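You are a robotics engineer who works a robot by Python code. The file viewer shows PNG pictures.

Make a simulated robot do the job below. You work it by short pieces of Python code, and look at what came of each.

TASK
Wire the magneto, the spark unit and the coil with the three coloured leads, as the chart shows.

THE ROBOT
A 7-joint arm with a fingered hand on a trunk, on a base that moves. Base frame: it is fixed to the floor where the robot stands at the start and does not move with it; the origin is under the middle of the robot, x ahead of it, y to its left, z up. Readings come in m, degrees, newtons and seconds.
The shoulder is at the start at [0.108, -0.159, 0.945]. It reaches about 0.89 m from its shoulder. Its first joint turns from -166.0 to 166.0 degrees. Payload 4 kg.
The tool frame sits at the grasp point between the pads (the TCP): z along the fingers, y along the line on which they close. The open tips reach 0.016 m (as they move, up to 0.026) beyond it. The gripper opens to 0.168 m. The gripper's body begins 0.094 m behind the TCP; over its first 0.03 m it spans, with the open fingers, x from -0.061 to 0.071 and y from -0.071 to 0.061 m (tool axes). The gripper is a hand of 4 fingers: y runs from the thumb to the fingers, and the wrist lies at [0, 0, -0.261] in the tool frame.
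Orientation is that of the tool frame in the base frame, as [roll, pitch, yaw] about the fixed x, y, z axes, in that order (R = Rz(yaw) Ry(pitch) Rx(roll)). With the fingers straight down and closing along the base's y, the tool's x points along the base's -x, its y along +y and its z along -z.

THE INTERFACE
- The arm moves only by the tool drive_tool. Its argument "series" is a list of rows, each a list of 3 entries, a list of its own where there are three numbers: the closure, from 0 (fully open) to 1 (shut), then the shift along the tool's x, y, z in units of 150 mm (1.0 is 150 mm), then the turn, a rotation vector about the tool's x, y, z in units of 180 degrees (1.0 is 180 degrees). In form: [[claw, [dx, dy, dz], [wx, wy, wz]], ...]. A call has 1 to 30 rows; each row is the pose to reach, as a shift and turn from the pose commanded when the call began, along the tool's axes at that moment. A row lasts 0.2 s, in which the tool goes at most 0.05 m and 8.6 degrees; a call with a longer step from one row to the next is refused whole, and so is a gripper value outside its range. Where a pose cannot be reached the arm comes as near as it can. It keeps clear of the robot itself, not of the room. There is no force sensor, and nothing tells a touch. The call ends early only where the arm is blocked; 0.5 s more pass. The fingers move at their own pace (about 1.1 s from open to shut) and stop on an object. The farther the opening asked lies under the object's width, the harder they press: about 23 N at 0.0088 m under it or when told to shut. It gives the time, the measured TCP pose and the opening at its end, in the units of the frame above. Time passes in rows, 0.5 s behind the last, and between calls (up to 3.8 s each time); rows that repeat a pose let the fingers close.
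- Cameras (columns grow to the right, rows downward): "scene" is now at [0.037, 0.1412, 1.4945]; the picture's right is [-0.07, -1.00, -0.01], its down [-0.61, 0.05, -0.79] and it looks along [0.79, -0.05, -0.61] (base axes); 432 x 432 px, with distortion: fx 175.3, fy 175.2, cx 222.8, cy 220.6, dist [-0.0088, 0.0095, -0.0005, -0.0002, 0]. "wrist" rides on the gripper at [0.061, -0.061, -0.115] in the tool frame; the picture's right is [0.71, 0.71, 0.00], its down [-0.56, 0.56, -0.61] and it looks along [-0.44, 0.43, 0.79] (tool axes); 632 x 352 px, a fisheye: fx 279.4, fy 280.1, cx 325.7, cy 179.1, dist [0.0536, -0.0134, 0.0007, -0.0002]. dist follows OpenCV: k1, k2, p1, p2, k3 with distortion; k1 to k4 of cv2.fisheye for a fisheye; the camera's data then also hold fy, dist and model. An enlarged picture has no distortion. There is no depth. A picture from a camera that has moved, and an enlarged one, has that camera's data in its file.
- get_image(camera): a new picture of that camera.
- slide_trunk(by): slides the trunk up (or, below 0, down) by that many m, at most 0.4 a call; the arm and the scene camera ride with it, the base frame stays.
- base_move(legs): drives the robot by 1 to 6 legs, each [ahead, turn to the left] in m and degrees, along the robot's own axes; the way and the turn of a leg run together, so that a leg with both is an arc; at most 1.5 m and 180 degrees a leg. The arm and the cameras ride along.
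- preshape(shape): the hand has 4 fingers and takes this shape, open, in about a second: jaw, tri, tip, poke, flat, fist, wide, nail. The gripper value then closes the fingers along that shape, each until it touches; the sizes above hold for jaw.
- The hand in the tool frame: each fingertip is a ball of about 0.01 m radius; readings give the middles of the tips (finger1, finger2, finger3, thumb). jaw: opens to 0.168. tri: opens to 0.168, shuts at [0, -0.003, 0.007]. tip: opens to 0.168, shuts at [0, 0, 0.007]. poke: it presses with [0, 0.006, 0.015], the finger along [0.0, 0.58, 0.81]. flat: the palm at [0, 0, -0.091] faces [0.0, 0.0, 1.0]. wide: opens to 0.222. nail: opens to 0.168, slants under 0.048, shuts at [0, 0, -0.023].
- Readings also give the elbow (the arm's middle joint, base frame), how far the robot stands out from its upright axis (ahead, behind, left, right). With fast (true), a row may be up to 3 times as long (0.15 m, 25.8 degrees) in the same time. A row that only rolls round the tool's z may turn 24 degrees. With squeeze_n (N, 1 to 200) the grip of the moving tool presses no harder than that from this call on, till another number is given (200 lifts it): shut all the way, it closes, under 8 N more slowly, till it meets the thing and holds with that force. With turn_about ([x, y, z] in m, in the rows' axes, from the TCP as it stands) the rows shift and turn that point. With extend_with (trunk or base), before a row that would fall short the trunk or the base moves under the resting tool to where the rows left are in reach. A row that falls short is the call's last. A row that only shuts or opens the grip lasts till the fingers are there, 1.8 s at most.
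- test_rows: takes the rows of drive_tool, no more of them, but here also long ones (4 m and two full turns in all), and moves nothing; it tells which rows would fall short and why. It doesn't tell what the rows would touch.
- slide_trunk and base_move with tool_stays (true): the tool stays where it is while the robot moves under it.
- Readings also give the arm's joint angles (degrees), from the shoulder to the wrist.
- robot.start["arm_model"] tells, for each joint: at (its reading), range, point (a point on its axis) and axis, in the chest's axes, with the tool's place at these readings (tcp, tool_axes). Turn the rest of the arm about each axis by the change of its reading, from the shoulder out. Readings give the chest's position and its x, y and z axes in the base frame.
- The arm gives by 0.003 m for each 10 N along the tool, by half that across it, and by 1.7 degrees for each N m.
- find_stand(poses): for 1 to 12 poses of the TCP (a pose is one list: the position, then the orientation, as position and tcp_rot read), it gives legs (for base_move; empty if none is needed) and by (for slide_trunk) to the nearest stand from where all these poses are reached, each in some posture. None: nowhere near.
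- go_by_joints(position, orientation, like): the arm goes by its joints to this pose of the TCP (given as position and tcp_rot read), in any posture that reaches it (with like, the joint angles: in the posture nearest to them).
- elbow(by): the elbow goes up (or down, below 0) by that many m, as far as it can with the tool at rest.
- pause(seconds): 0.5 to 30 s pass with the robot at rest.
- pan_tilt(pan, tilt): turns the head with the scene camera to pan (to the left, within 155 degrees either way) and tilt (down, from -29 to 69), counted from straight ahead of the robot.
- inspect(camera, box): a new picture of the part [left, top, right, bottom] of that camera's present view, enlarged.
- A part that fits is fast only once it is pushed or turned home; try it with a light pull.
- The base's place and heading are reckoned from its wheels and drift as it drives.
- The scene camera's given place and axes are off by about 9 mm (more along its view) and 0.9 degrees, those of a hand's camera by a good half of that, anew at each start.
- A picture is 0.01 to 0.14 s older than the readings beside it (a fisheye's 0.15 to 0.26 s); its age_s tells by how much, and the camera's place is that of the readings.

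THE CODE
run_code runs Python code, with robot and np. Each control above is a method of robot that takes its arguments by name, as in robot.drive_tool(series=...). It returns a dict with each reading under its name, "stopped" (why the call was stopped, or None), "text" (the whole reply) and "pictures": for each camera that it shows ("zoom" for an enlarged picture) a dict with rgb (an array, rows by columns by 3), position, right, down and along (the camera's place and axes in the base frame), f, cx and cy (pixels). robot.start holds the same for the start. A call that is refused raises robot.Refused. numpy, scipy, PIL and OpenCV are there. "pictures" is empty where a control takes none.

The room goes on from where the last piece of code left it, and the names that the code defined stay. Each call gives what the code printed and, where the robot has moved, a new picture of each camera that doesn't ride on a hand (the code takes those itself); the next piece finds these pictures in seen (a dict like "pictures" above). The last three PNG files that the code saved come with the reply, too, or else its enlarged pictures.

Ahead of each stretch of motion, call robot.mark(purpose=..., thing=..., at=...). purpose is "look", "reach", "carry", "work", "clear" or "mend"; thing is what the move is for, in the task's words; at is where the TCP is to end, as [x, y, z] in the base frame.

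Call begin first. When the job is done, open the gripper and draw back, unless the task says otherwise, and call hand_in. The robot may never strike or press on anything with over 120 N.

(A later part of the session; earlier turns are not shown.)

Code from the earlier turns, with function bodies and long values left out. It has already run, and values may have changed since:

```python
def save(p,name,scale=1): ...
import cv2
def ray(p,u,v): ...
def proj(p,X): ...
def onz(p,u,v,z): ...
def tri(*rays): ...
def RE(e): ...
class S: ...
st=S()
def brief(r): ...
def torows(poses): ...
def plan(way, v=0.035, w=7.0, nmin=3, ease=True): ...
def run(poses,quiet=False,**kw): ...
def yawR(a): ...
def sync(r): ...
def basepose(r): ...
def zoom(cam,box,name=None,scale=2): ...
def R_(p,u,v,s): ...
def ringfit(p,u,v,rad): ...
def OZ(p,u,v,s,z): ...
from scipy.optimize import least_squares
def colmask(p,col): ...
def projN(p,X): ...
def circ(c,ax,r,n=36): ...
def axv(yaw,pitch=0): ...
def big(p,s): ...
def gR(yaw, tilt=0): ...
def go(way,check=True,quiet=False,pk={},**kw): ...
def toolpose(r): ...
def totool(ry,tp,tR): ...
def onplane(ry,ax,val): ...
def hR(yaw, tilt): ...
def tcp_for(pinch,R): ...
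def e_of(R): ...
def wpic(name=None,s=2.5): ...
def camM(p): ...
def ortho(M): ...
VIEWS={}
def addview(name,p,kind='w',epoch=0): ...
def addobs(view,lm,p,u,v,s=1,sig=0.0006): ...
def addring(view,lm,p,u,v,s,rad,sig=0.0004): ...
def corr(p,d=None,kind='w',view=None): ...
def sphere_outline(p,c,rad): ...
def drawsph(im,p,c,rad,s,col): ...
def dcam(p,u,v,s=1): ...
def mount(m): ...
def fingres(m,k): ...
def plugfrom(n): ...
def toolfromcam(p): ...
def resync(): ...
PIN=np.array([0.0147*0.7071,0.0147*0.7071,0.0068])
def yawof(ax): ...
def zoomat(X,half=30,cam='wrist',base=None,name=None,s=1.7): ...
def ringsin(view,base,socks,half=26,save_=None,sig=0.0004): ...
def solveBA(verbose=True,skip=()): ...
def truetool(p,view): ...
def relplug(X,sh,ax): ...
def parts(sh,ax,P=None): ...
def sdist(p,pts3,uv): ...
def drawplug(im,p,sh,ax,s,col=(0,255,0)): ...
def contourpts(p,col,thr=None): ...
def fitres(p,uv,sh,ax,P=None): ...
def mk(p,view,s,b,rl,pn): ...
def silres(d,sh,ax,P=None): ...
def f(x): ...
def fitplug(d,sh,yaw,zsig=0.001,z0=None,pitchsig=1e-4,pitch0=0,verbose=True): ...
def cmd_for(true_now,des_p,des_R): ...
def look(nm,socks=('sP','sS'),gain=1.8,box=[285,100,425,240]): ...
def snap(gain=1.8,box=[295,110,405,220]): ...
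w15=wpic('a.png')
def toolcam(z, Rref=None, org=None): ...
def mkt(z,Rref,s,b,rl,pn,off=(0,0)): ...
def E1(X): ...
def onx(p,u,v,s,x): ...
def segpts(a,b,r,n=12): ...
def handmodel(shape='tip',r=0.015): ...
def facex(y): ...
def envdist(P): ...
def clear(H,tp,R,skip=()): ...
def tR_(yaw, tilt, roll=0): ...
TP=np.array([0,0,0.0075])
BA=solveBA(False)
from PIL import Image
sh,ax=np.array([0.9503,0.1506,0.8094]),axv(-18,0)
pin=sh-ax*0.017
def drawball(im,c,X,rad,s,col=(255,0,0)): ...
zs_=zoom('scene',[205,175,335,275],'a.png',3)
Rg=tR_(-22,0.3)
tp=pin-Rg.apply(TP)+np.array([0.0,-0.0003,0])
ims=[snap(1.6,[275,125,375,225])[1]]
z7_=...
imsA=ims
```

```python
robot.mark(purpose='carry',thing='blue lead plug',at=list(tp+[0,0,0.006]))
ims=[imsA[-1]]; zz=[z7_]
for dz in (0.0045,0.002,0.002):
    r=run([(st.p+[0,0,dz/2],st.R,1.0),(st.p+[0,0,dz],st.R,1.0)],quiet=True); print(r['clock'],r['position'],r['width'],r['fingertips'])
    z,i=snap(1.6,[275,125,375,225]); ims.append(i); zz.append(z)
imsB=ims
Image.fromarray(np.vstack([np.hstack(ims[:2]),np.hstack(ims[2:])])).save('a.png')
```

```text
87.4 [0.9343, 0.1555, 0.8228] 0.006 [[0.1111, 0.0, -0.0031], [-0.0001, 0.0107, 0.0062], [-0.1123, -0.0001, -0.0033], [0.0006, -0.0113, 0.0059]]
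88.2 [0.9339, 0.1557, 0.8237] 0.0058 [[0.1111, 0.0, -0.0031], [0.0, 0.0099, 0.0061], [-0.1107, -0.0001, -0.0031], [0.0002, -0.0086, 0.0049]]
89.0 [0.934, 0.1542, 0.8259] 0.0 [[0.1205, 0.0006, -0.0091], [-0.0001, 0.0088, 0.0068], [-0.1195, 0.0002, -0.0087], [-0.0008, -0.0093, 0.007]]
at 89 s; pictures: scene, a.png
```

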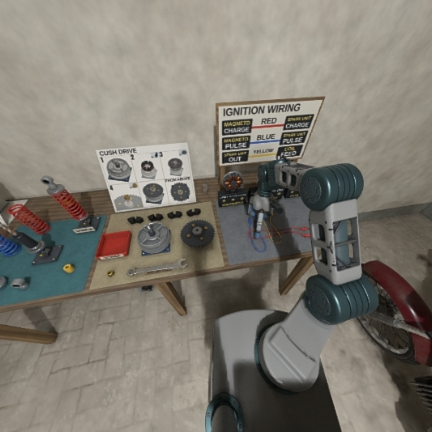

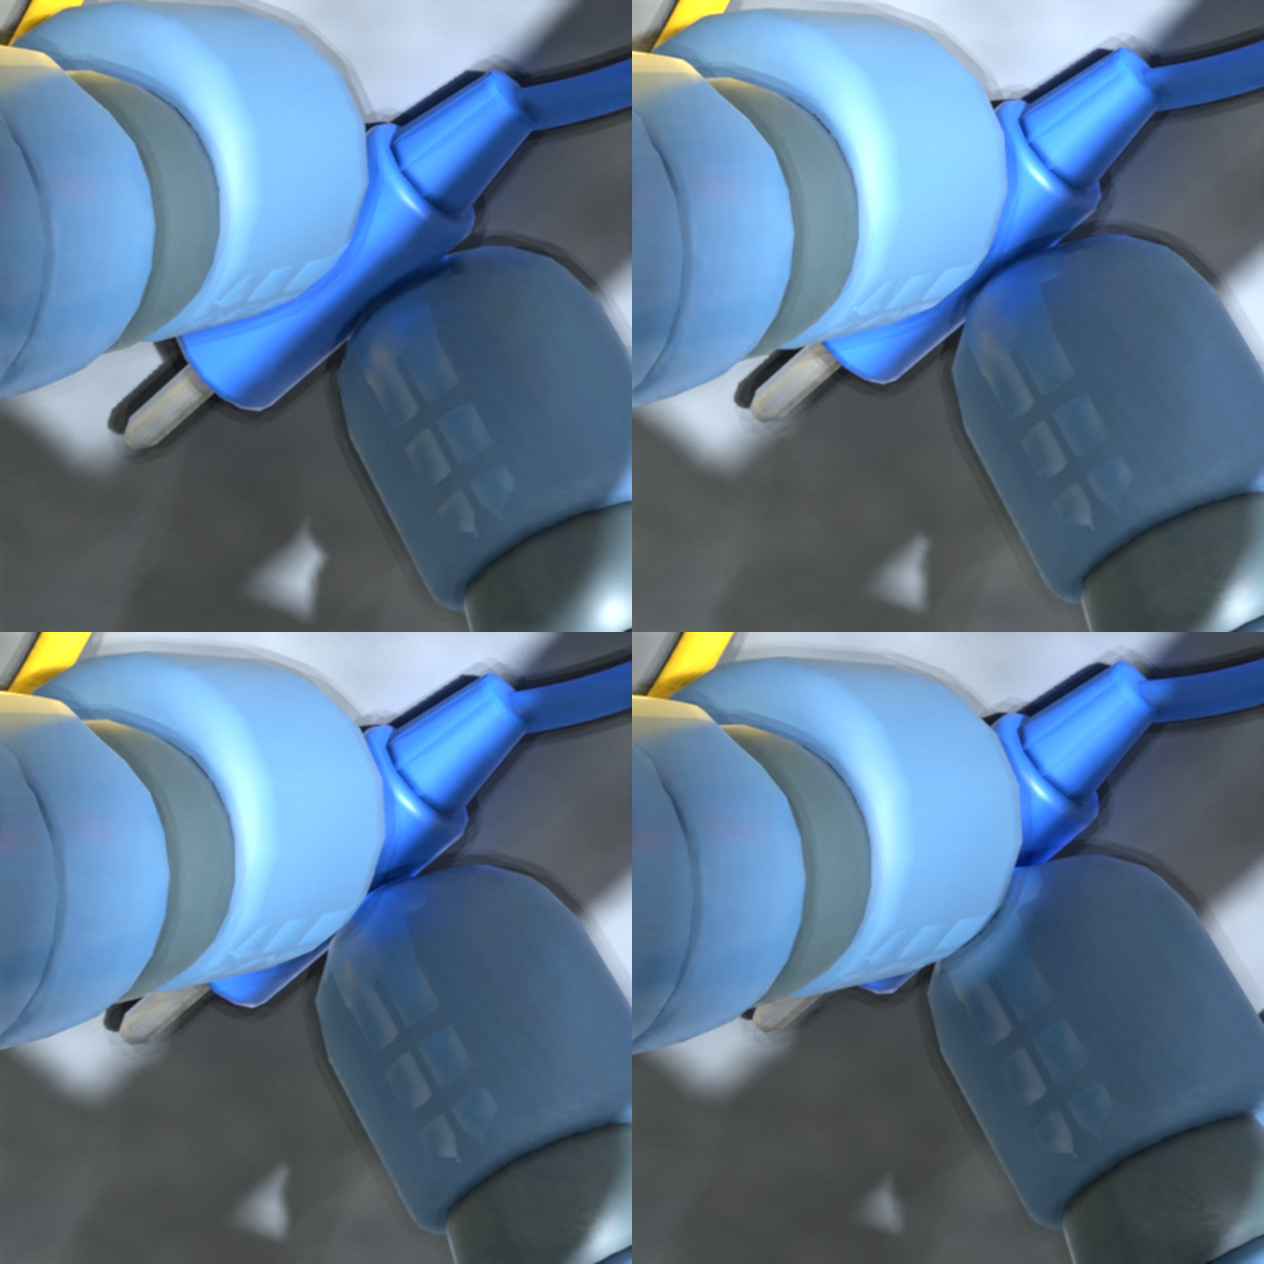

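```python
print('PIN',PIN)
for n in ['w7','w9','w10','w11','w12','w13','w14','w15']:
    p=globals()[n]; t,R=toolfromcam(p); tt,RR=truetool(p,n)
    print(n,t.round(4),np.round(e_of(R),1),'pinch',(t+R.apply(PIN)).round(4),'h mm',round(((tt+RR.apply(PIN))[2]-BA['zt'])*1e3,1))
ims=[np.clip(globals()[n]['rgb']*1.6,0,255).astype(np.uint8) for n in ['w12a','w13a','w14a','w15a']]
print([i.shape for i in ims])
ims=[np.array(Image.fromarray(i).resize((700,700))) for i in ims]
Image.fromarray(np.vstack([np.hstack(ims[:2]),np.hstack(ims[2:])])).save('a.png')
save(w15,'b.png',2)
_=solveBA(True)
```

```text
PIN [0.0104 0.0104 0.0068]
w7 [0.9196 0.1574 0.8449] [-131.5   36.8 -125.1] pinch [0.9176 0.1576 0.8289] h mm 26.7
w9 [0.9208 0.1572 0.8329] [-131.6   36.6 -125.1] pinch [0.9188 0.1574 0.8168] h mm 13.8
w10 [0.9199 0.1583 0.831 ] [-131.5   36.7 -125.1] pinch [0.9179 0.1585 0.8149] h mm 11.3
w11 [0.9193 0.1589 0.8326] [-131.5   36.7 -125.1] pinch [0.9173 0.1592 0.8166] h mm 14.0
w12 [0.9257 0.1563 0.8325] [-135.7   35.1 -126.8] pinch [0.9227 0.1567 0.8166] h mm 13.6
w13 [0.9252 0.1554 0.8292] [-135.8   35.1 -126.9] pinch [0.9221 0.1558 0.8133] h mm 9.7
w14 [0.9249 0.1542 0.8301] [-135.8   35.  -127. ] pinch [0.9218 0.1546 0.8142] h mm 11.3
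w15 [0.926  0.1548 0.8577] [-135.8   35.  -126.9] pinch [0.9229 0.1552 0.8418] h mm 38.4
[(632, 632, 3), (632, 632, 3), (632, 632, 3), (632, 632, 3)]
cost 33.36202783108109 n 116
wrist mount mm [-1.404  -1.6447  5.0393] +- [0.233  0.6635 1.369 ] deg [-0.0951 -0.2301 -0.0562] +- [0.0857 0.0837 0.0716]
zt,zs,x0,k [0.8033 0.8479 1.0583 0.0194] +- [0.0008 0.0008 0.001  0.0024]
kn [ 0.062  -0.0429  0.011   0.0112]
w13 [ 0.1821 -0.2097  0.0455] [-0.0008  0.0404 -0.0157]
w14 [-0.4135  0.4309  0.5824] [-0.0407 -0.0589  0.0333]
w15 [0.2161 0.2769 0.1406] [-0.0365  0.0191  0.0094]
w17 [0.8553 0.6294 0.488 ] [ 0.037  -0.0299 -0.055 ]
w19 [-0.7306 -0.4732 -0.0709] [-0.0079  0.0208  0.0366]
w20 [ 0.0772 -0.6022  0.2461] [ 0.0815 -0.0476  0.0558]
at 89 s; pictures: a.png, b.png
```

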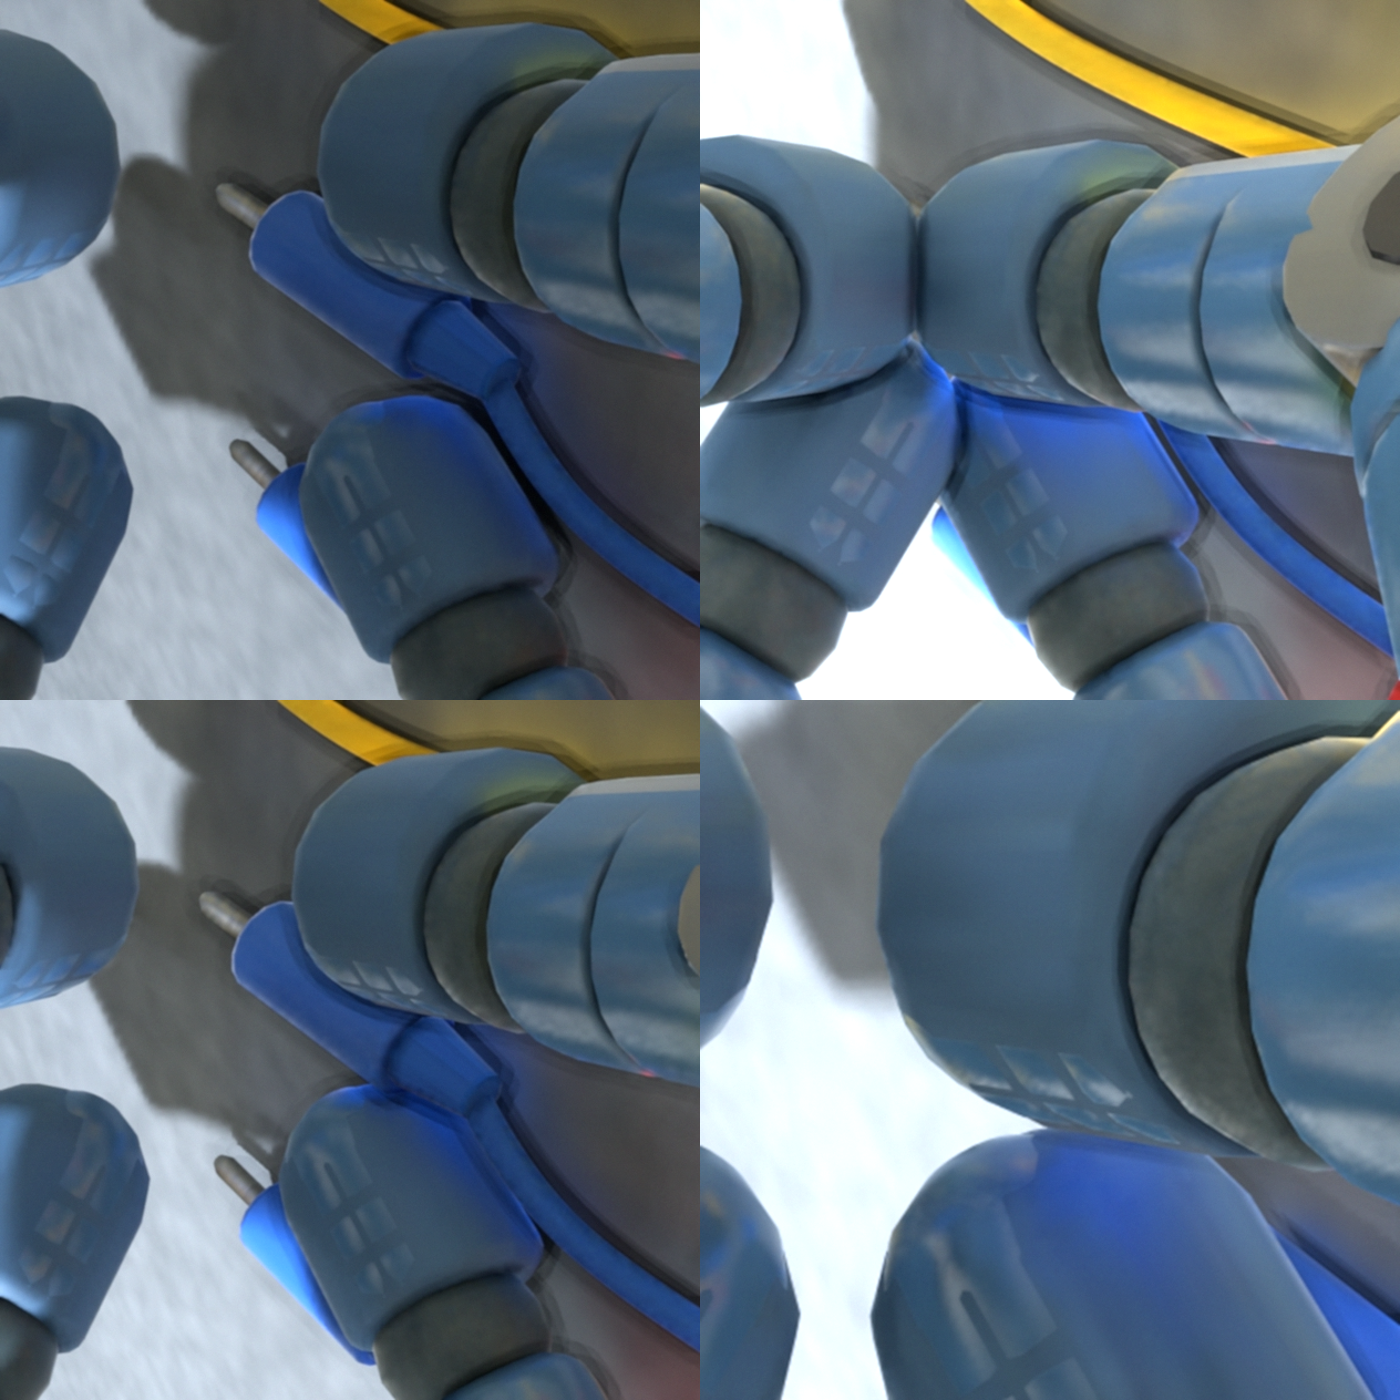

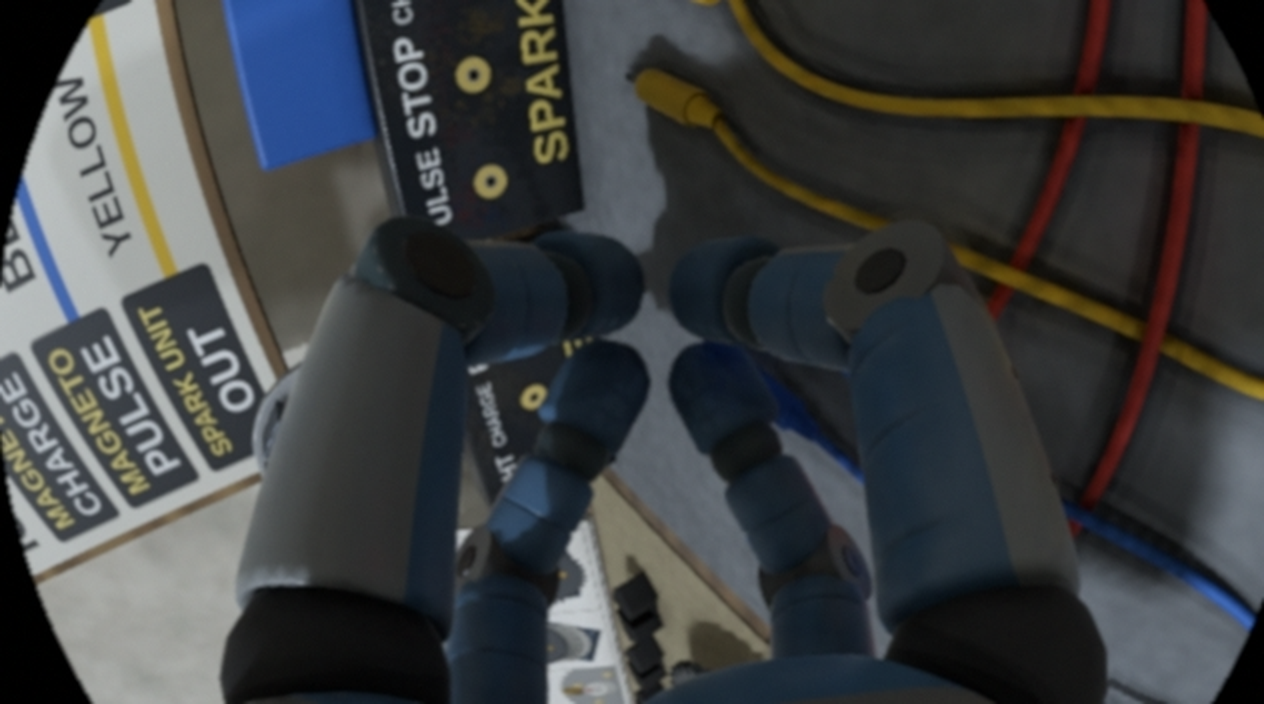

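```python
cs=corr(zs_,kind='s')
def S(pts,z=0.8053,c=cs,s=3):
    out=[]
    for u,v in pts:
        d=c['along']+c['right']*((u+.5)/s-.5-c['cx'])/c['f']+c['down']*((v+.5)/s-.5-c['cy'])/c['f']; out.append(c['position']+d*(z-c['position'][2])/d[2])
    return np.array(out)
def ln(P): return np.linalg.norm(np.diff(P,axis=0),axis=1).sum()
B=S([(450,645),(445,680),(452,750),(465,820),(490,870),(525,900),(562,911),(592,895),(603,865),(592,820),(565,770),(540,745),(510,700),(503,660),(505,630)])
Y=S([(583,600),(610,660),(635,720),(655,775),(680,812),(720,829),(750,815),(757,785),(745,745),(710,700),(670,655),(648,605),(655,570),(675,548)])
Rr=S([(945,686),(900,675),(820,686),(720,700),(620,700),(540,693),(480,692),(442,708),(432,740),(450,772),(500,782),(580,772),(680,748),(780,724),(860,715),(930,725),(975,753)])
for n,P in (('blue',B),('yellow',Y),('red',Rr)): print(n,ln(P),P[[0,len(P)//2,-1]].round(3))
print('mat front',S([(243,1047),(700,968),(1060,905)],0.8033).round(4))
print('mat left',S([(96,408),(243,1047)],0.8033).round(4))
print('b1 shoulder',S([(438,585)],0.809),'sock mC',S([(279,393)],0.848))
z=zoom('scene',[215,245,275,275],'a.png',3)
```

```text
blue 0.3421600845103614 [[0.914 0.199 0.805]
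 [0.766 0.18  0.805]
 [0.917 0.169 0.805]]
yellow 0.3418960166928999 [[0.928 0.125 0.805]
 [0.805 0.085 0.805]
 [0.951 0.066 0.805]]
red 0.5465204846346019 [[ 0.841 -0.027  0.805]
 [ 0.86   0.224  0.805]
 [ 0.802 -0.022  0.805]]
mat front [[ 0.7277  0.3463  0.8033]
 [ 0.7235  0.1466  0.8033]
 [ 0.7203 -0.0199  0.8033]]
mat left [[1.1174 0.3404 0.8033]
 [0.7277 0.3463 0.8033]]
b1 shoulder [[0.9493 0.1946 0.809 ]] sock mC [[1.0622 0.251  0.848 ]]
at 89 s; pictures: a.png
```

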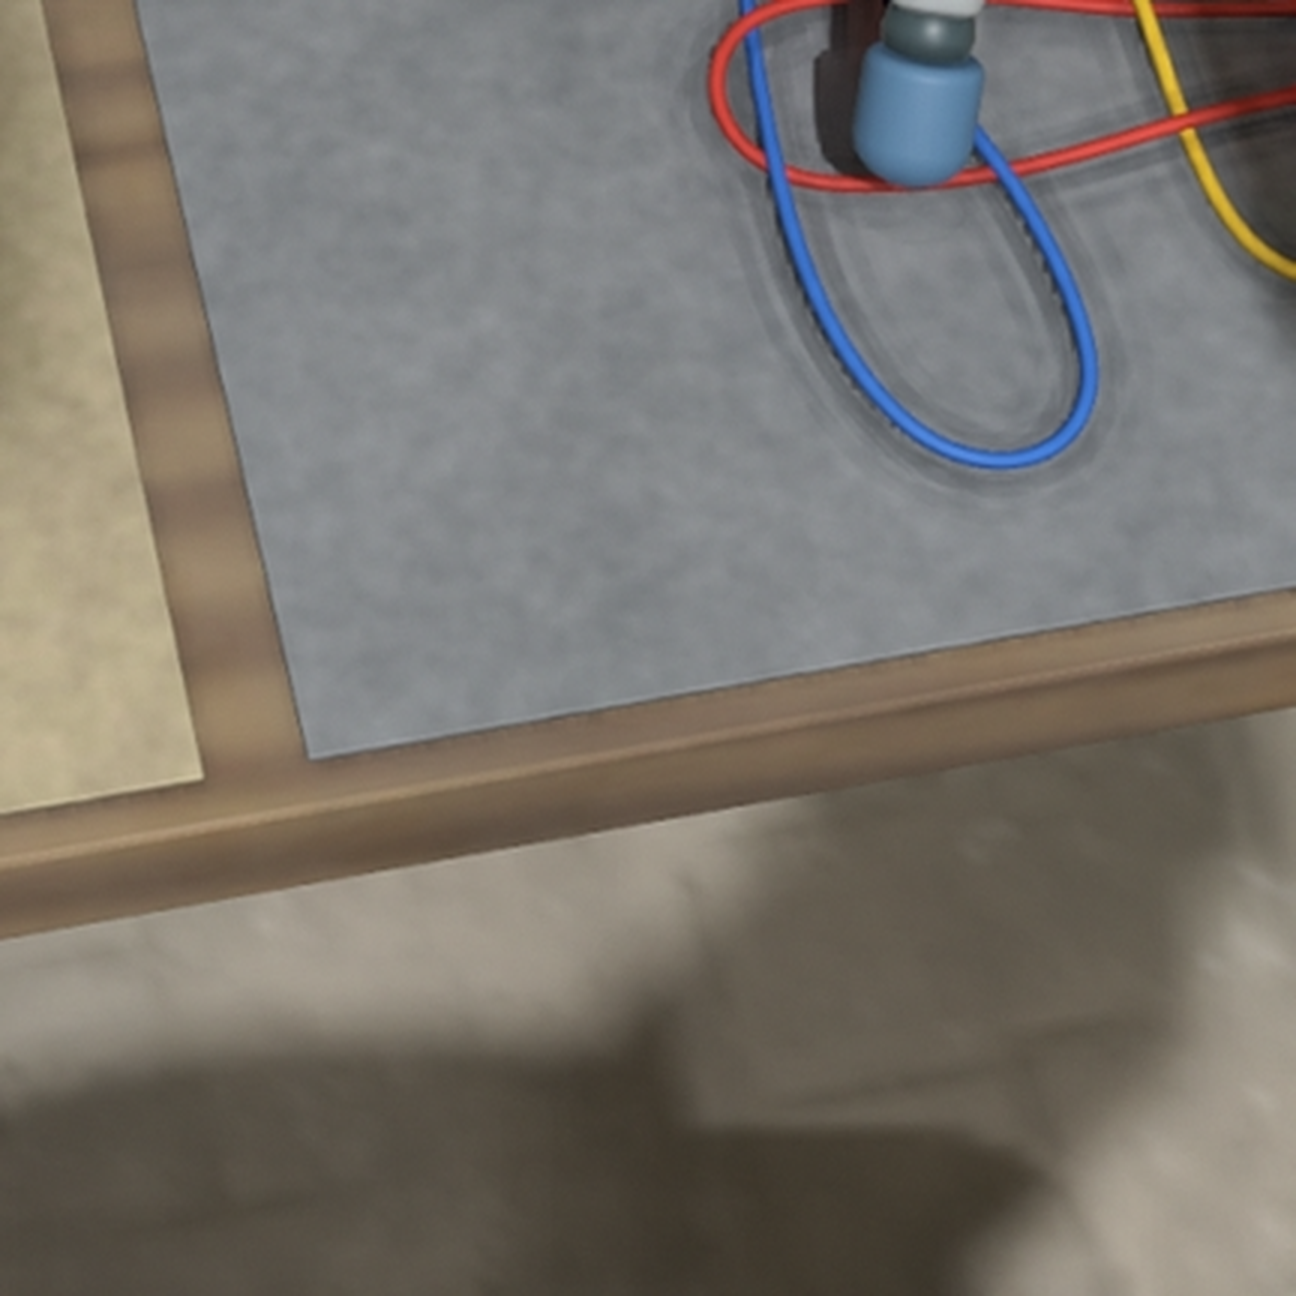

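```python
Rg=hR(-25,0)
cen=sh-ax*0.022-axv(-25,0)*0.0145; cen[2]=0.850
print(cen, robot.test_rows(series=torows(plan([(cen,Rg,1.0),(cen+[0.01,0,0],hR(-25,45),1.0)])))['text'])
robot.mark(purpose='mend',thing='blue lead plug',at=list(cen))
r=go([(st.p+[-0.002,0.001,0.014],st.R,1.0),(cen,Rg,1.0)],pk=dict(v=0.02,w=8),squeeze_n=200)
r=robot.preshape(shape='jaw'); st.c=0; print(r['fingertips'])
w21=wpic('b.png',2)
w21a=zoomat(sh-ax*0.025,50,'wrist',w21,None); im=np.clip(big(w21a,2)*1.5,0,255).astype(np.uint8); drawplug(im,corr(w21a),sh,ax,2); Image.fromarray(im).save('a.png')
```

```text
[0.9162 0.1635 0.85  ] every row is in reach
fingertips at the last pose, as now bent (base frame): [[0.829, 0.114, 0.796], [0.929, 0.168, 0.841], [1.011, 0.217, 0.916], [0.932, 0.153, 0.85]]
t 91.2 pos [0.9161, 0.1641, 0.8501] rot [-179.8, 0.1, -160.3] w 0.0 stopped None
  q [50.9, -67.9, 31.8, 89.6, 0.3, 58.5, -104.7] elbow [0.6554, 0.1386, 1.2282] base [0.3505, 0.2887, -11.9] trunk [-0.508, 0.082]
  tips [[0.1041, 0.0001, 0.002], [0.0001, 0.0054, 0.0053], [-0.1079, 0.0001, -0.0016], [-0.0004, -0.0058, 0.0056]]
  err mm [-0.1353  0.5737  0.1   ] deg [-0.1542 -0.162  -0.3002]
[[0.094, -0.0005, 0.0072], [-0.0001, 0.0868, 0.0095], [-0.0942, 0.0, 0.0061], [0.0006, -0.0865, 0.0086]]
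at 92 s; pictures: scene, b.png, a.png
```

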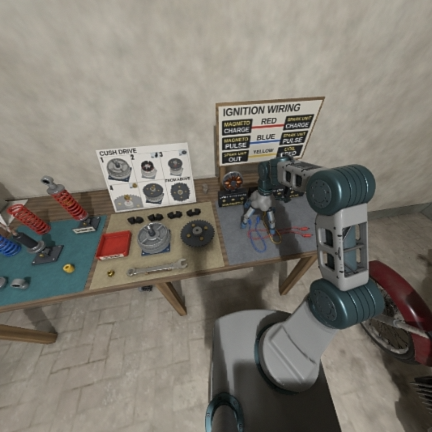

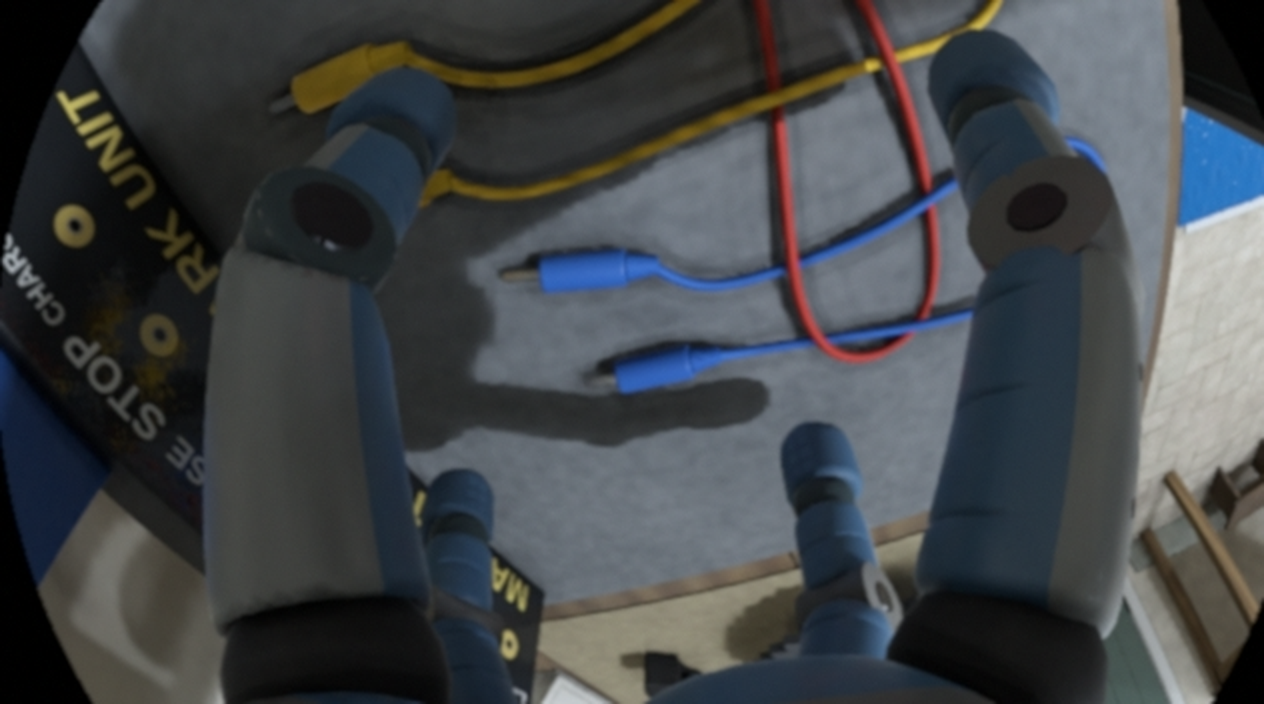

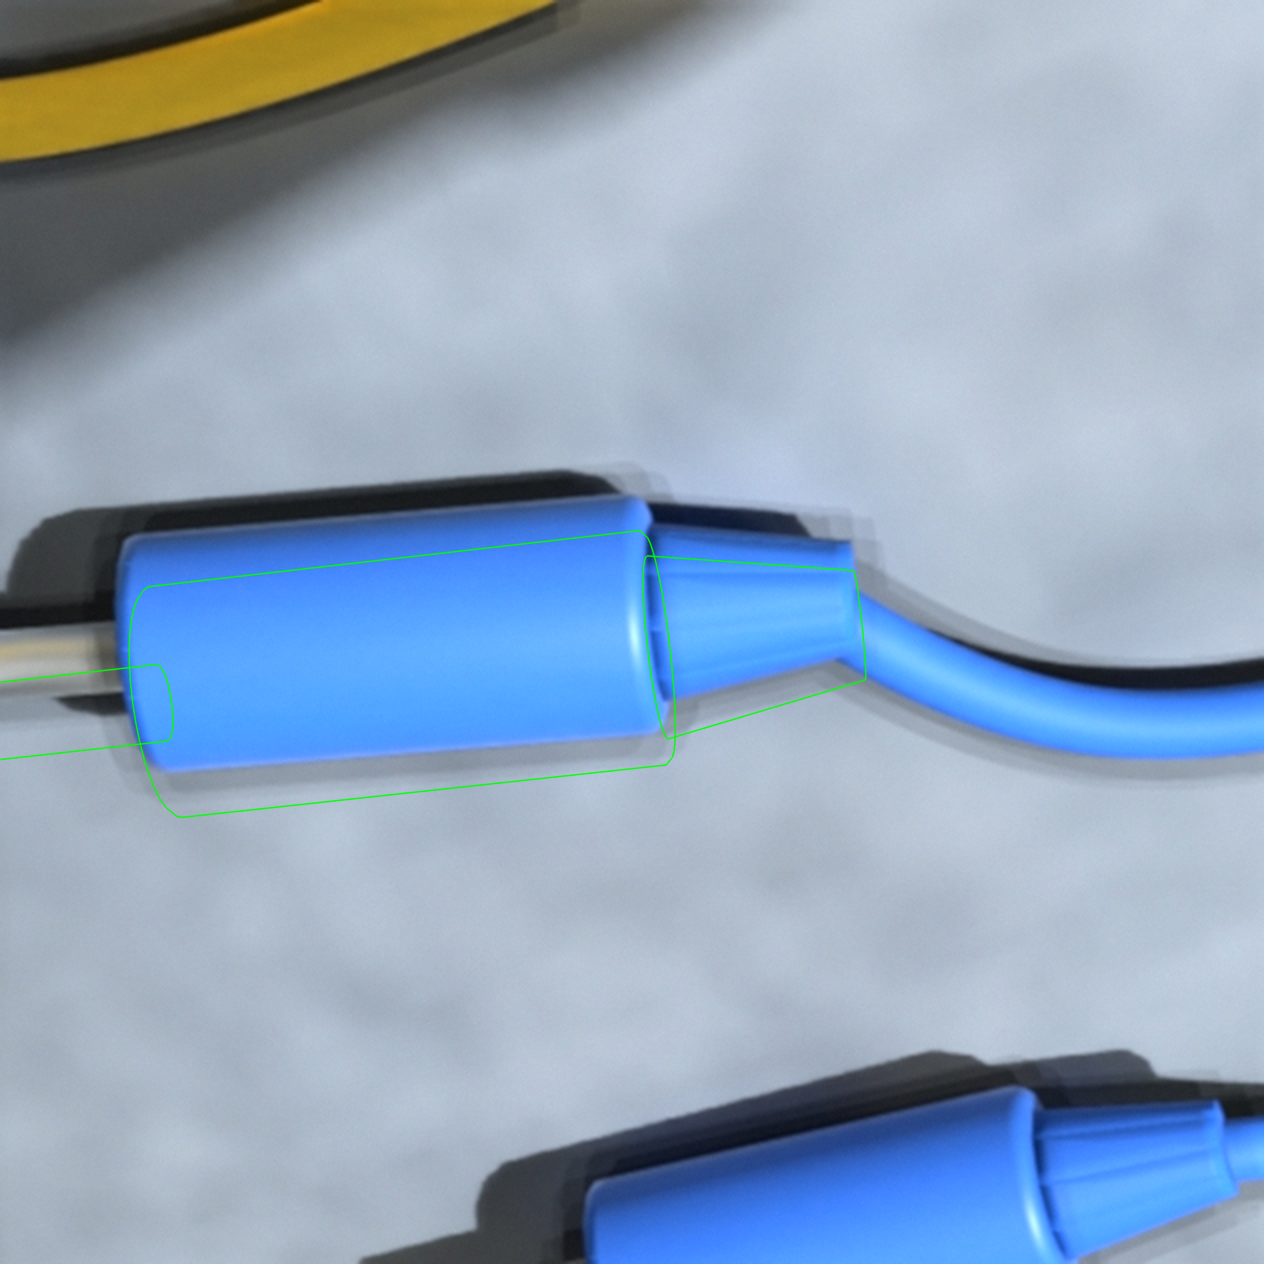

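```python
d=mk(w21a,None,2.0,[[140,536],[300,520],[500,503],[630,494],[170,770],[350,757],[550,742],[645,735],[117,600],[119,660],[135,735]],[[700,529],[800,539],[845,542],[700,692],[830,660],[857,590]],[[50,626],[110,622],[50,697],[110,693]])
sh,ax=fitplug(d,sh,-18)
c21=corr(w21a)
for (u,v),z in (((900,660),0.8078),((1000,700),0.806),((1130,722),0.8053),((1260,718),0.8053)):
    X=OZ(c21,u,v,2,z); print(X.round(4),relplug(X,sh,ax).round(1))
print('cam tool',toolfromcam(w21a)[0],'cmd',st.p)
```

```text
plug [0.9494 0.1477 0.8097] yaw,pitch [-20.0968  -0.    ] sd [0.1808 0.1964 0.4241] [0.1664 0.0001] rms 1.03
[0.9155 0.1652 0.8078] [37.8  4.8 -1.9]
[0.9121 0.1705 0.806 ] [42.8  8.6 -3.7]
[0.9066 0.175  0.8053] [49.5 10.9 -4.4]
[0.9003 0.1777 0.8053] [56.3 11.3 -4.4]
cam tool [0.9173 0.163  0.8495] cmd [0.9162 0.1635 0.85  ]
at 92 s; pictures: none, as the robot has not moved
```

```python
B2=(sh.copy(),ax.copy())
sh,ax=np.array([0.944,0.193,0.8094]),axv(-9,0)
w21b=zoomat(sh-ax*0.03,55,'wrist',w21,None); im=np.clip(big(w21b,2)*1.5,0,255).astype(np.uint8); drawplug(im,corr(w21b),sh,ax,2); Image.fromarray(im).save('a.png')
```

```text
at 92 s; pictures: a.png
```

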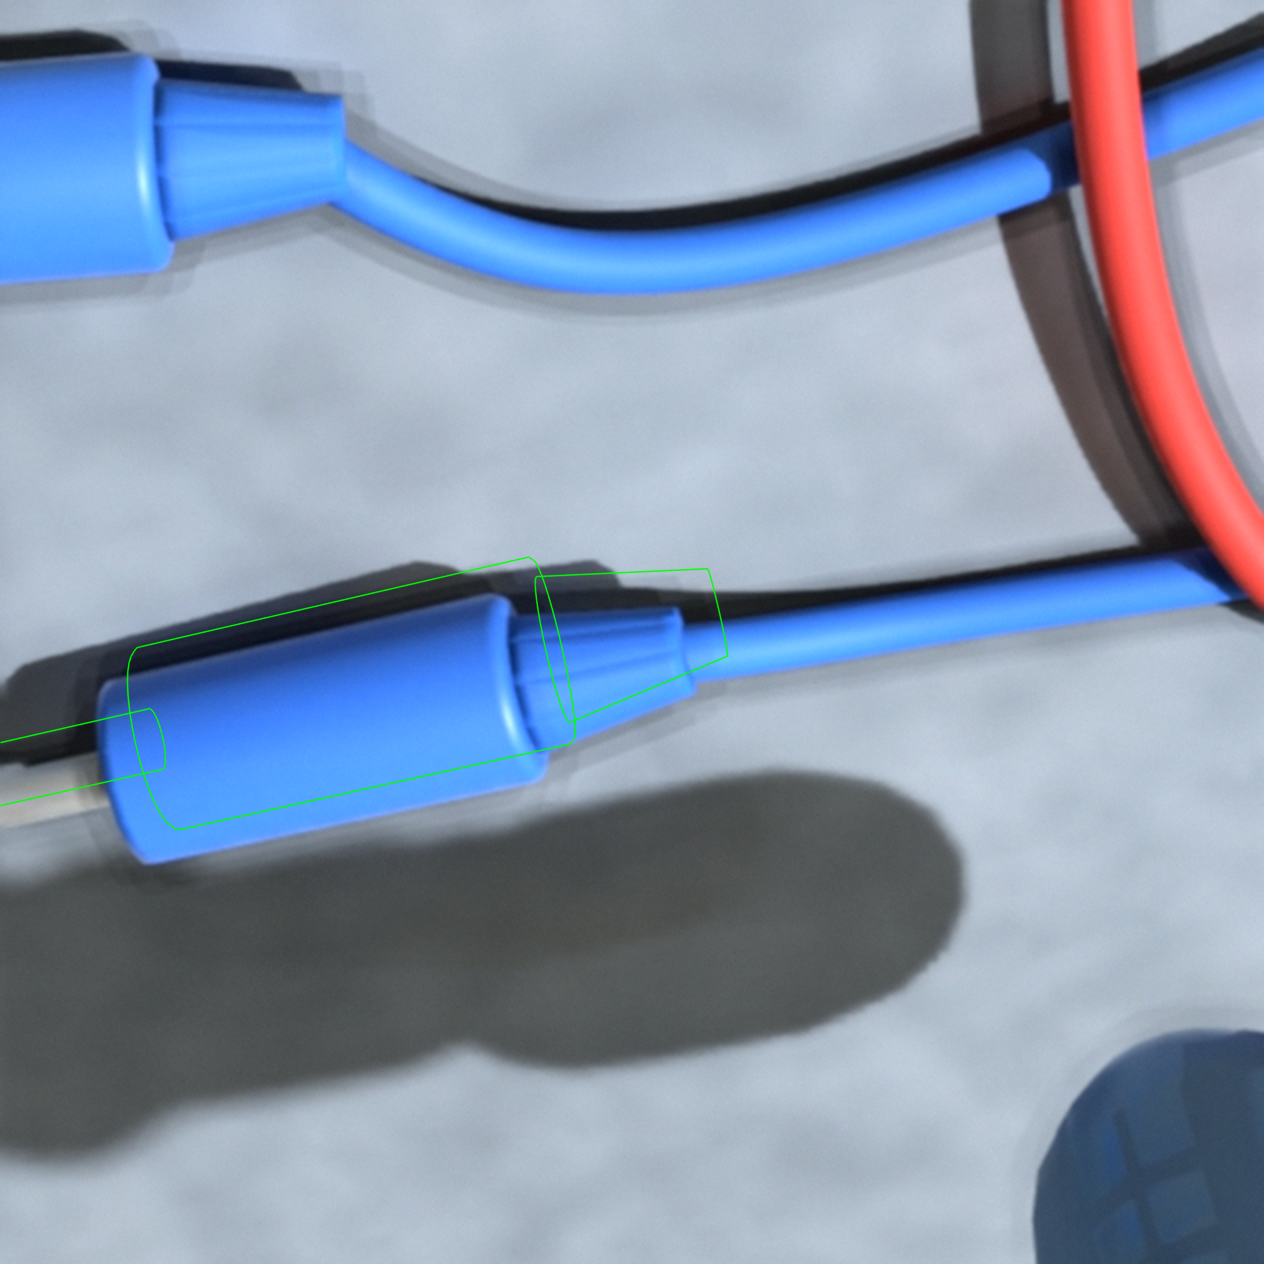

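```python
from skimage import measure as _m
def colscore(rgb,key):
    f=cv2.GaussianBlur(rgb.astype(np.float32),(0,0),1.0); R_,G_,B_=f[...,0],f[...,1],f[...,2]
    if key=='b': return (B_-(R_+G_)/2)/(B_+25)
    if key=='y': return (np.minimum(R_,G_*1.15)-B_)/(R_+25)
    return (R_-(G_+B_)/2)/(R_+25)
def edgepts(p,key,thr,excl=None):
    s=cv2.resize(colscore(p['rgb'],key),None,fx=2,fy=2,interpolation=cv2.INTER_CUBIC)
    m=cv2.morphologyEx((s>thr).astype(np.uint8),cv2.MORPH_OPEN,np.ones((5,5),np.uint8))
    cs_,_=cv2.findContours(m,cv2.RETR_EXTERNAL,cv2.CHAIN_APPROX_NONE)
    P=np.vstack([c[::4,0,:] for c in cs_ if len(c)>80]).astype(float); H,W=m.shape
    P=P[(P[:,0]>2)&(P[:,1]>2)&(P[:,0]<W-3)&(P[:,1]<H-3)]
    return (P+.5)/2-.5
def udist(c,sh,ax,uv):
    b,rl,_=parts(sh,ax); return np.minimum(sdist(c,b,uv),sdist(c,rl,uv))
def autofit(p,c,key,sh,ax,thr=0.33,zsig=0.0005,z0=None,pitchsig=1e-3,pitch0=0,name='a.png',gain=1.5,keep=None,gates=(4,2,1,0.5)):
    z0=BA['zt']+0.006 if z0 is None else z0
    E=edgepts(p,key,thr)
    if keep is not None: E=E[keep(E)]
    x=np.r_[sh,np.radians(yawof(ax)),-np.arcsin(ax[2]) if axv(0,10)[2]<0 else np.arcsin(ax[2])]
    mm=np.linalg.norm(sh-c['position'])/c['f']*1e3
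    for gate in gates:
        a=axv(*np.degrees(x[3:])); U=E[np.abs(udist(c,x[:3],a,E))*mm<gate]
        f=lambda x: np.r_[udist(c,x[:3],axv(*np.degrees(x[3:])),U)*mm/0.25,(x[2]-z0)/zsig,(np.degrees(x[4])-pitch0)/pitchsig]
        so=least_squares(f,x,loss='cauchy',f_scale=max(gate/1.0,0.6),x_scale=[.001,.001,.001,.03,.03]); x=so.x
    a=axv(*np.degrees(x[3:])); print('plug',x[:3].round(4),'yaw,pitch',np.degrees(x[3:]).round(1),'n',len(U),'rms mm',round(float(np.std(so.fun[:-2]))*0.25,2))
    if name:
        im=np.clip(big(p,1.6)*gain,0,255).astype(np.uint8); drawplug(im,c,x[:3],a,1.6)
        for u,v in (U+.5)*1.6-.5: cv2.circle(im,(int(u),int(v)),1,(255,0,255),-1)
        Image.fromarray(im).save(name)
    return x[:3],a
c=corr(w21b)
sh,ax=autofit(w21b,c,'b',sh,ax)
for (u,v),z in (((760,645),0.8075),((900,620),0.806),((1100,592),0.8053),((520,250),0.8053),((640,263),0.8053),((800,240),0.8053)):
    X=OZ(c,u,v,2,z); print(X.round(4),relplug(X,sh,ax).round(1))
print(axv(0,10))
```

```text
plug [0.9466 0.194  0.8104] yaw,pitch [-9.2 -0. ] n 337 rms mm 0.09
[0.9074 0.2036 0.8075] [40.3  3.2 -2.9]
[0.8991 0.2066 0.806 ] [48.9  4.8 -4.4]
[0.8872 0.2103 0.8053] [61.2  6.6 -5.1]
[0.9103 0.1725 0.8053] [ 32.4 -27.   -5.1]
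[0.9044 0.1762 0.8053] [ 38.8 -24.3  -5.1]
[0.8956 0.1787 0.8053] [ 47.9 -23.3  -5.1]
[0.9848 0.     0.1736]
at 92 s; pictures: a.png
```

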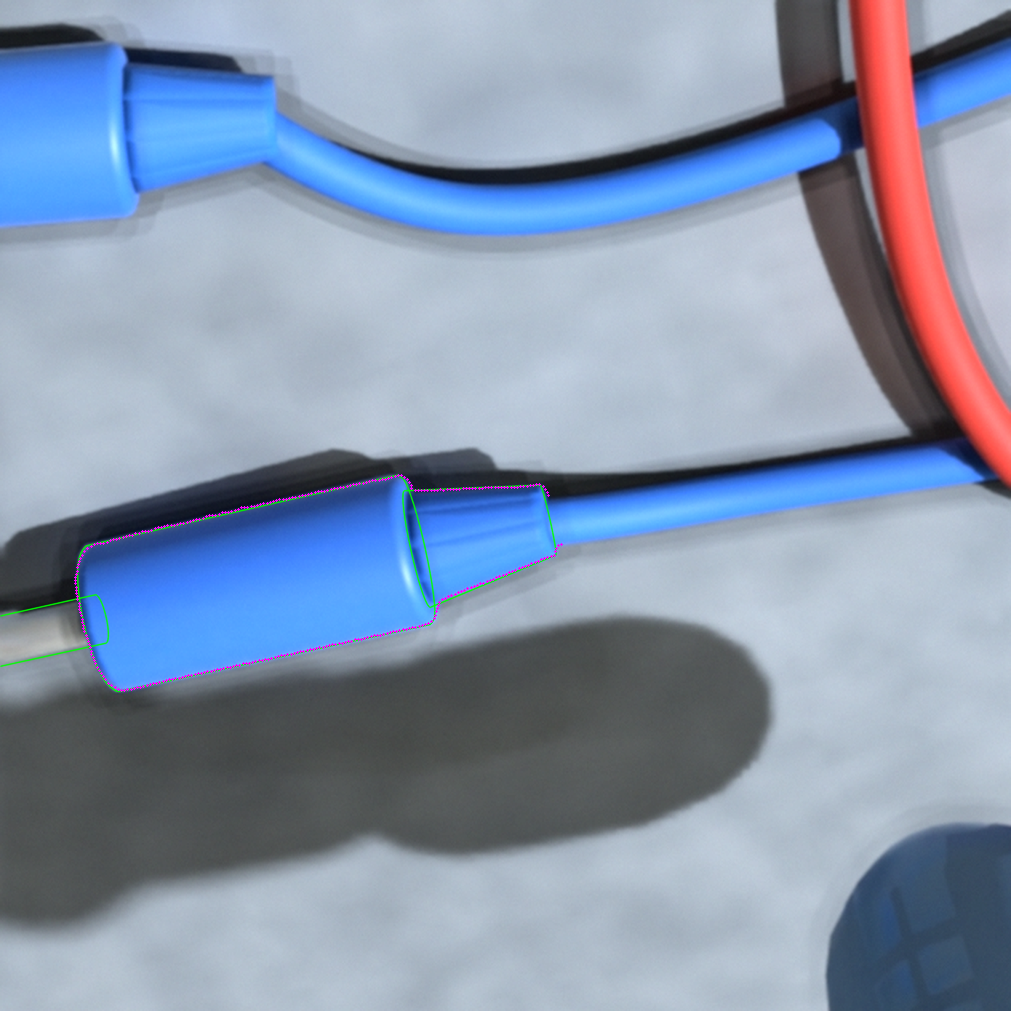

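```python
sh=np.array([0.9456,0.1948,0.8094]); ax=axv(-9.2,0)
YW=-16.5; Rg=hR(YW,0)
cen=sh-ax*0.0215-axv(YW,0)*0.015; cen[2]=0.8204
robot.mark(purpose='reach',thing='blue lead plug',at=list(cen))
r=go([(np.r_[cen[:2]*0.7+st.p[:2]*0.3,0.848],hR(YW-2,0),0.7),(cen+[0,0,0.018],Rg,0.83),(cen+[0,0,0.006],Rg,0.83),(cen,Rg,0.83)],pk=dict(v=0.008),squeeze_n=200)
BOX=[270,115,390,235]
z=zoom('wrist',BOX); c=corr(z); print(toolfromcam(z)[0],st.p)
s_,a_=autofit(z,c,'b',sh,ax,thr=0.4)
tt,RR=truetool(z,None)
for t in r['fingertips']: print(relplug(tt+RR.apply(t),s_,a_).round(1))
```

```text
t 94.6 pos [0.9098, 0.2017, 0.8213] rot [-179.9, -0.3, -151.7] w 0.0284 stopped None
  q [49.0, -71.0, 33.8, 92.7, 0.3, 53.8, -108.4] elbow [0.6634, 0.1551, 1.2218] base [0.3504, 0.2887, -11.9] trunk [-0.508, 0.082]
  tips [[0.0229, 0.0002, 0.0058], [-0.0002, 0.021, 0.0051], [-0.0214, 0.0005, 0.0041], [-0.0003, -0.0209, 0.0063]]
  err mm [-0.1943 -0.7977  0.9   ] deg [-0.2307  0.2163 -0.1997]
[0.9108 0.2022 0.8188] [0.91   0.2025 0.8204]
plug [0.9521 0.2252 0.7718] yaw,pitch [3.7 0. ] n 182 rms mm 0.28
[ 63.6 -29.7  41.2]
[51.3 -1.1 41.8]
[ 23.5 -11.   42.7]
[ 33.8 -39.2  40.6]
at 95 s; pictures: scene, a.png
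```

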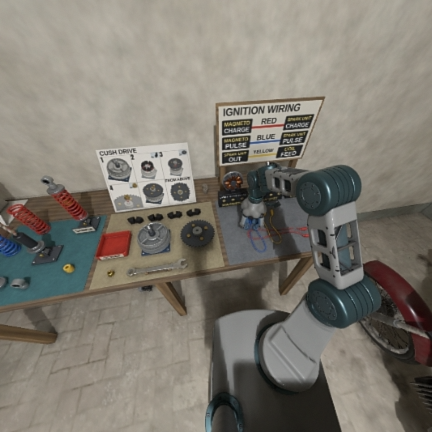

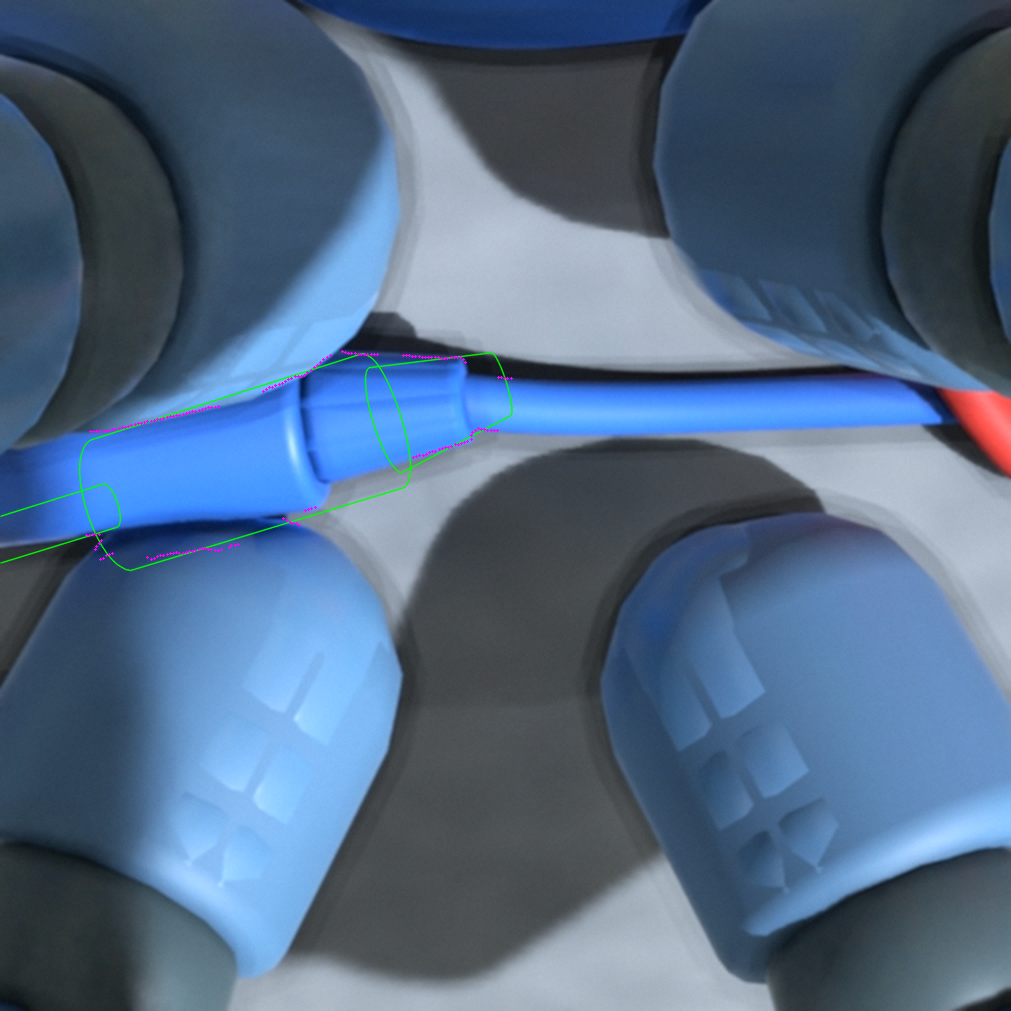

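```python
def autofit(p,c,key,sh,ax,thr=0.33,zsig=0.0005,z0=None,pitchsig=1e-3,pitch0=0,name='a.png',gain=1.5,keep=None,gates=(3,1.5,0.8,0.4)):
    z0=BA['zt']+0.006 if z0 is None else z0
    E=edgepts(p,key,thr)
    if keep is not None: E=E[keep(E)]
    x=np.r_[sh,np.radians(yawof(ax)),np.arcsin(ax[2])]
    mm=np.linalg.norm(sh-c['position'])/c['f']*1e3
    for gate in gates:
        a=axv(*np.degrees(x[3:])); U=E[np.abs(udist(c,x[:3],a,E))*mm<gate]; g=gate/3
        def f(x):
            e=udist(c,x[:3],axv(*np.degrees(x[3:])),U)*mm; e=np.sign(e)*g*np.sqrt(np.log1p((e/g)**2))
            return np.r_[e/0.3,(x[2]-z0)/zsig,(np.degrees(x[4])-pitch0)/pitchsig]
        so=least_squares(f,x,x_scale=[.001,.001,.001,.03,.03]); x=so.x
    a=axv(*np.degrees(x[3:])); print('plug',x[:3].round(4),'yaw,pitch',np.degrees(x[3:]).round(1),'n',len(U),'rms mm',round(float(np.std(so.fun[:-2]))*0.3,2))
    if name:
        im=np.clip(big(p,1.6)*gain,0,255).astype(np.uint8); drawplug(im,c,x[:3],a,1.6)
        for u,v in (U+.5)*1.6-.5: cv2.circle(im,(int(u),int(v)),1,(255,0,255),-1)
        Image.fromarray(im).save(name)
    return x[:3],a
z=zoom('wrist',[250,100,400,250]); c=corr(z)
s_,a_=autofit(z,c,'b',sh,ax,thr=0.42,zsig=0.0002)
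tt,RR=truetool(z,None)
for t in r['fingertips']: print(relplug(tt+RR.apply(t),s_,a_).round(1))
im=np.clip(z['rgb']*1.5,0,255).astype(np.uint8)
for t in r['fingertips']: drawball(im,c,tt+RR.apply(t),0.01,1)
Image.fromarray(im).resize((1011,1011),Image.LANCZOS).save('b.png')
```

```text
plug [0.9465 0.1942 0.8092] yaw,pitch [-8.3  0. ] n 102 rms mm 0.12
[ 55.3 -10.2   4.1]
[49.1 20.2  4.6]
[19.9 16.4  5.6]
[ 24.1 -13.4   3.5]
at 95 s; pictures: a.png, b.png
```

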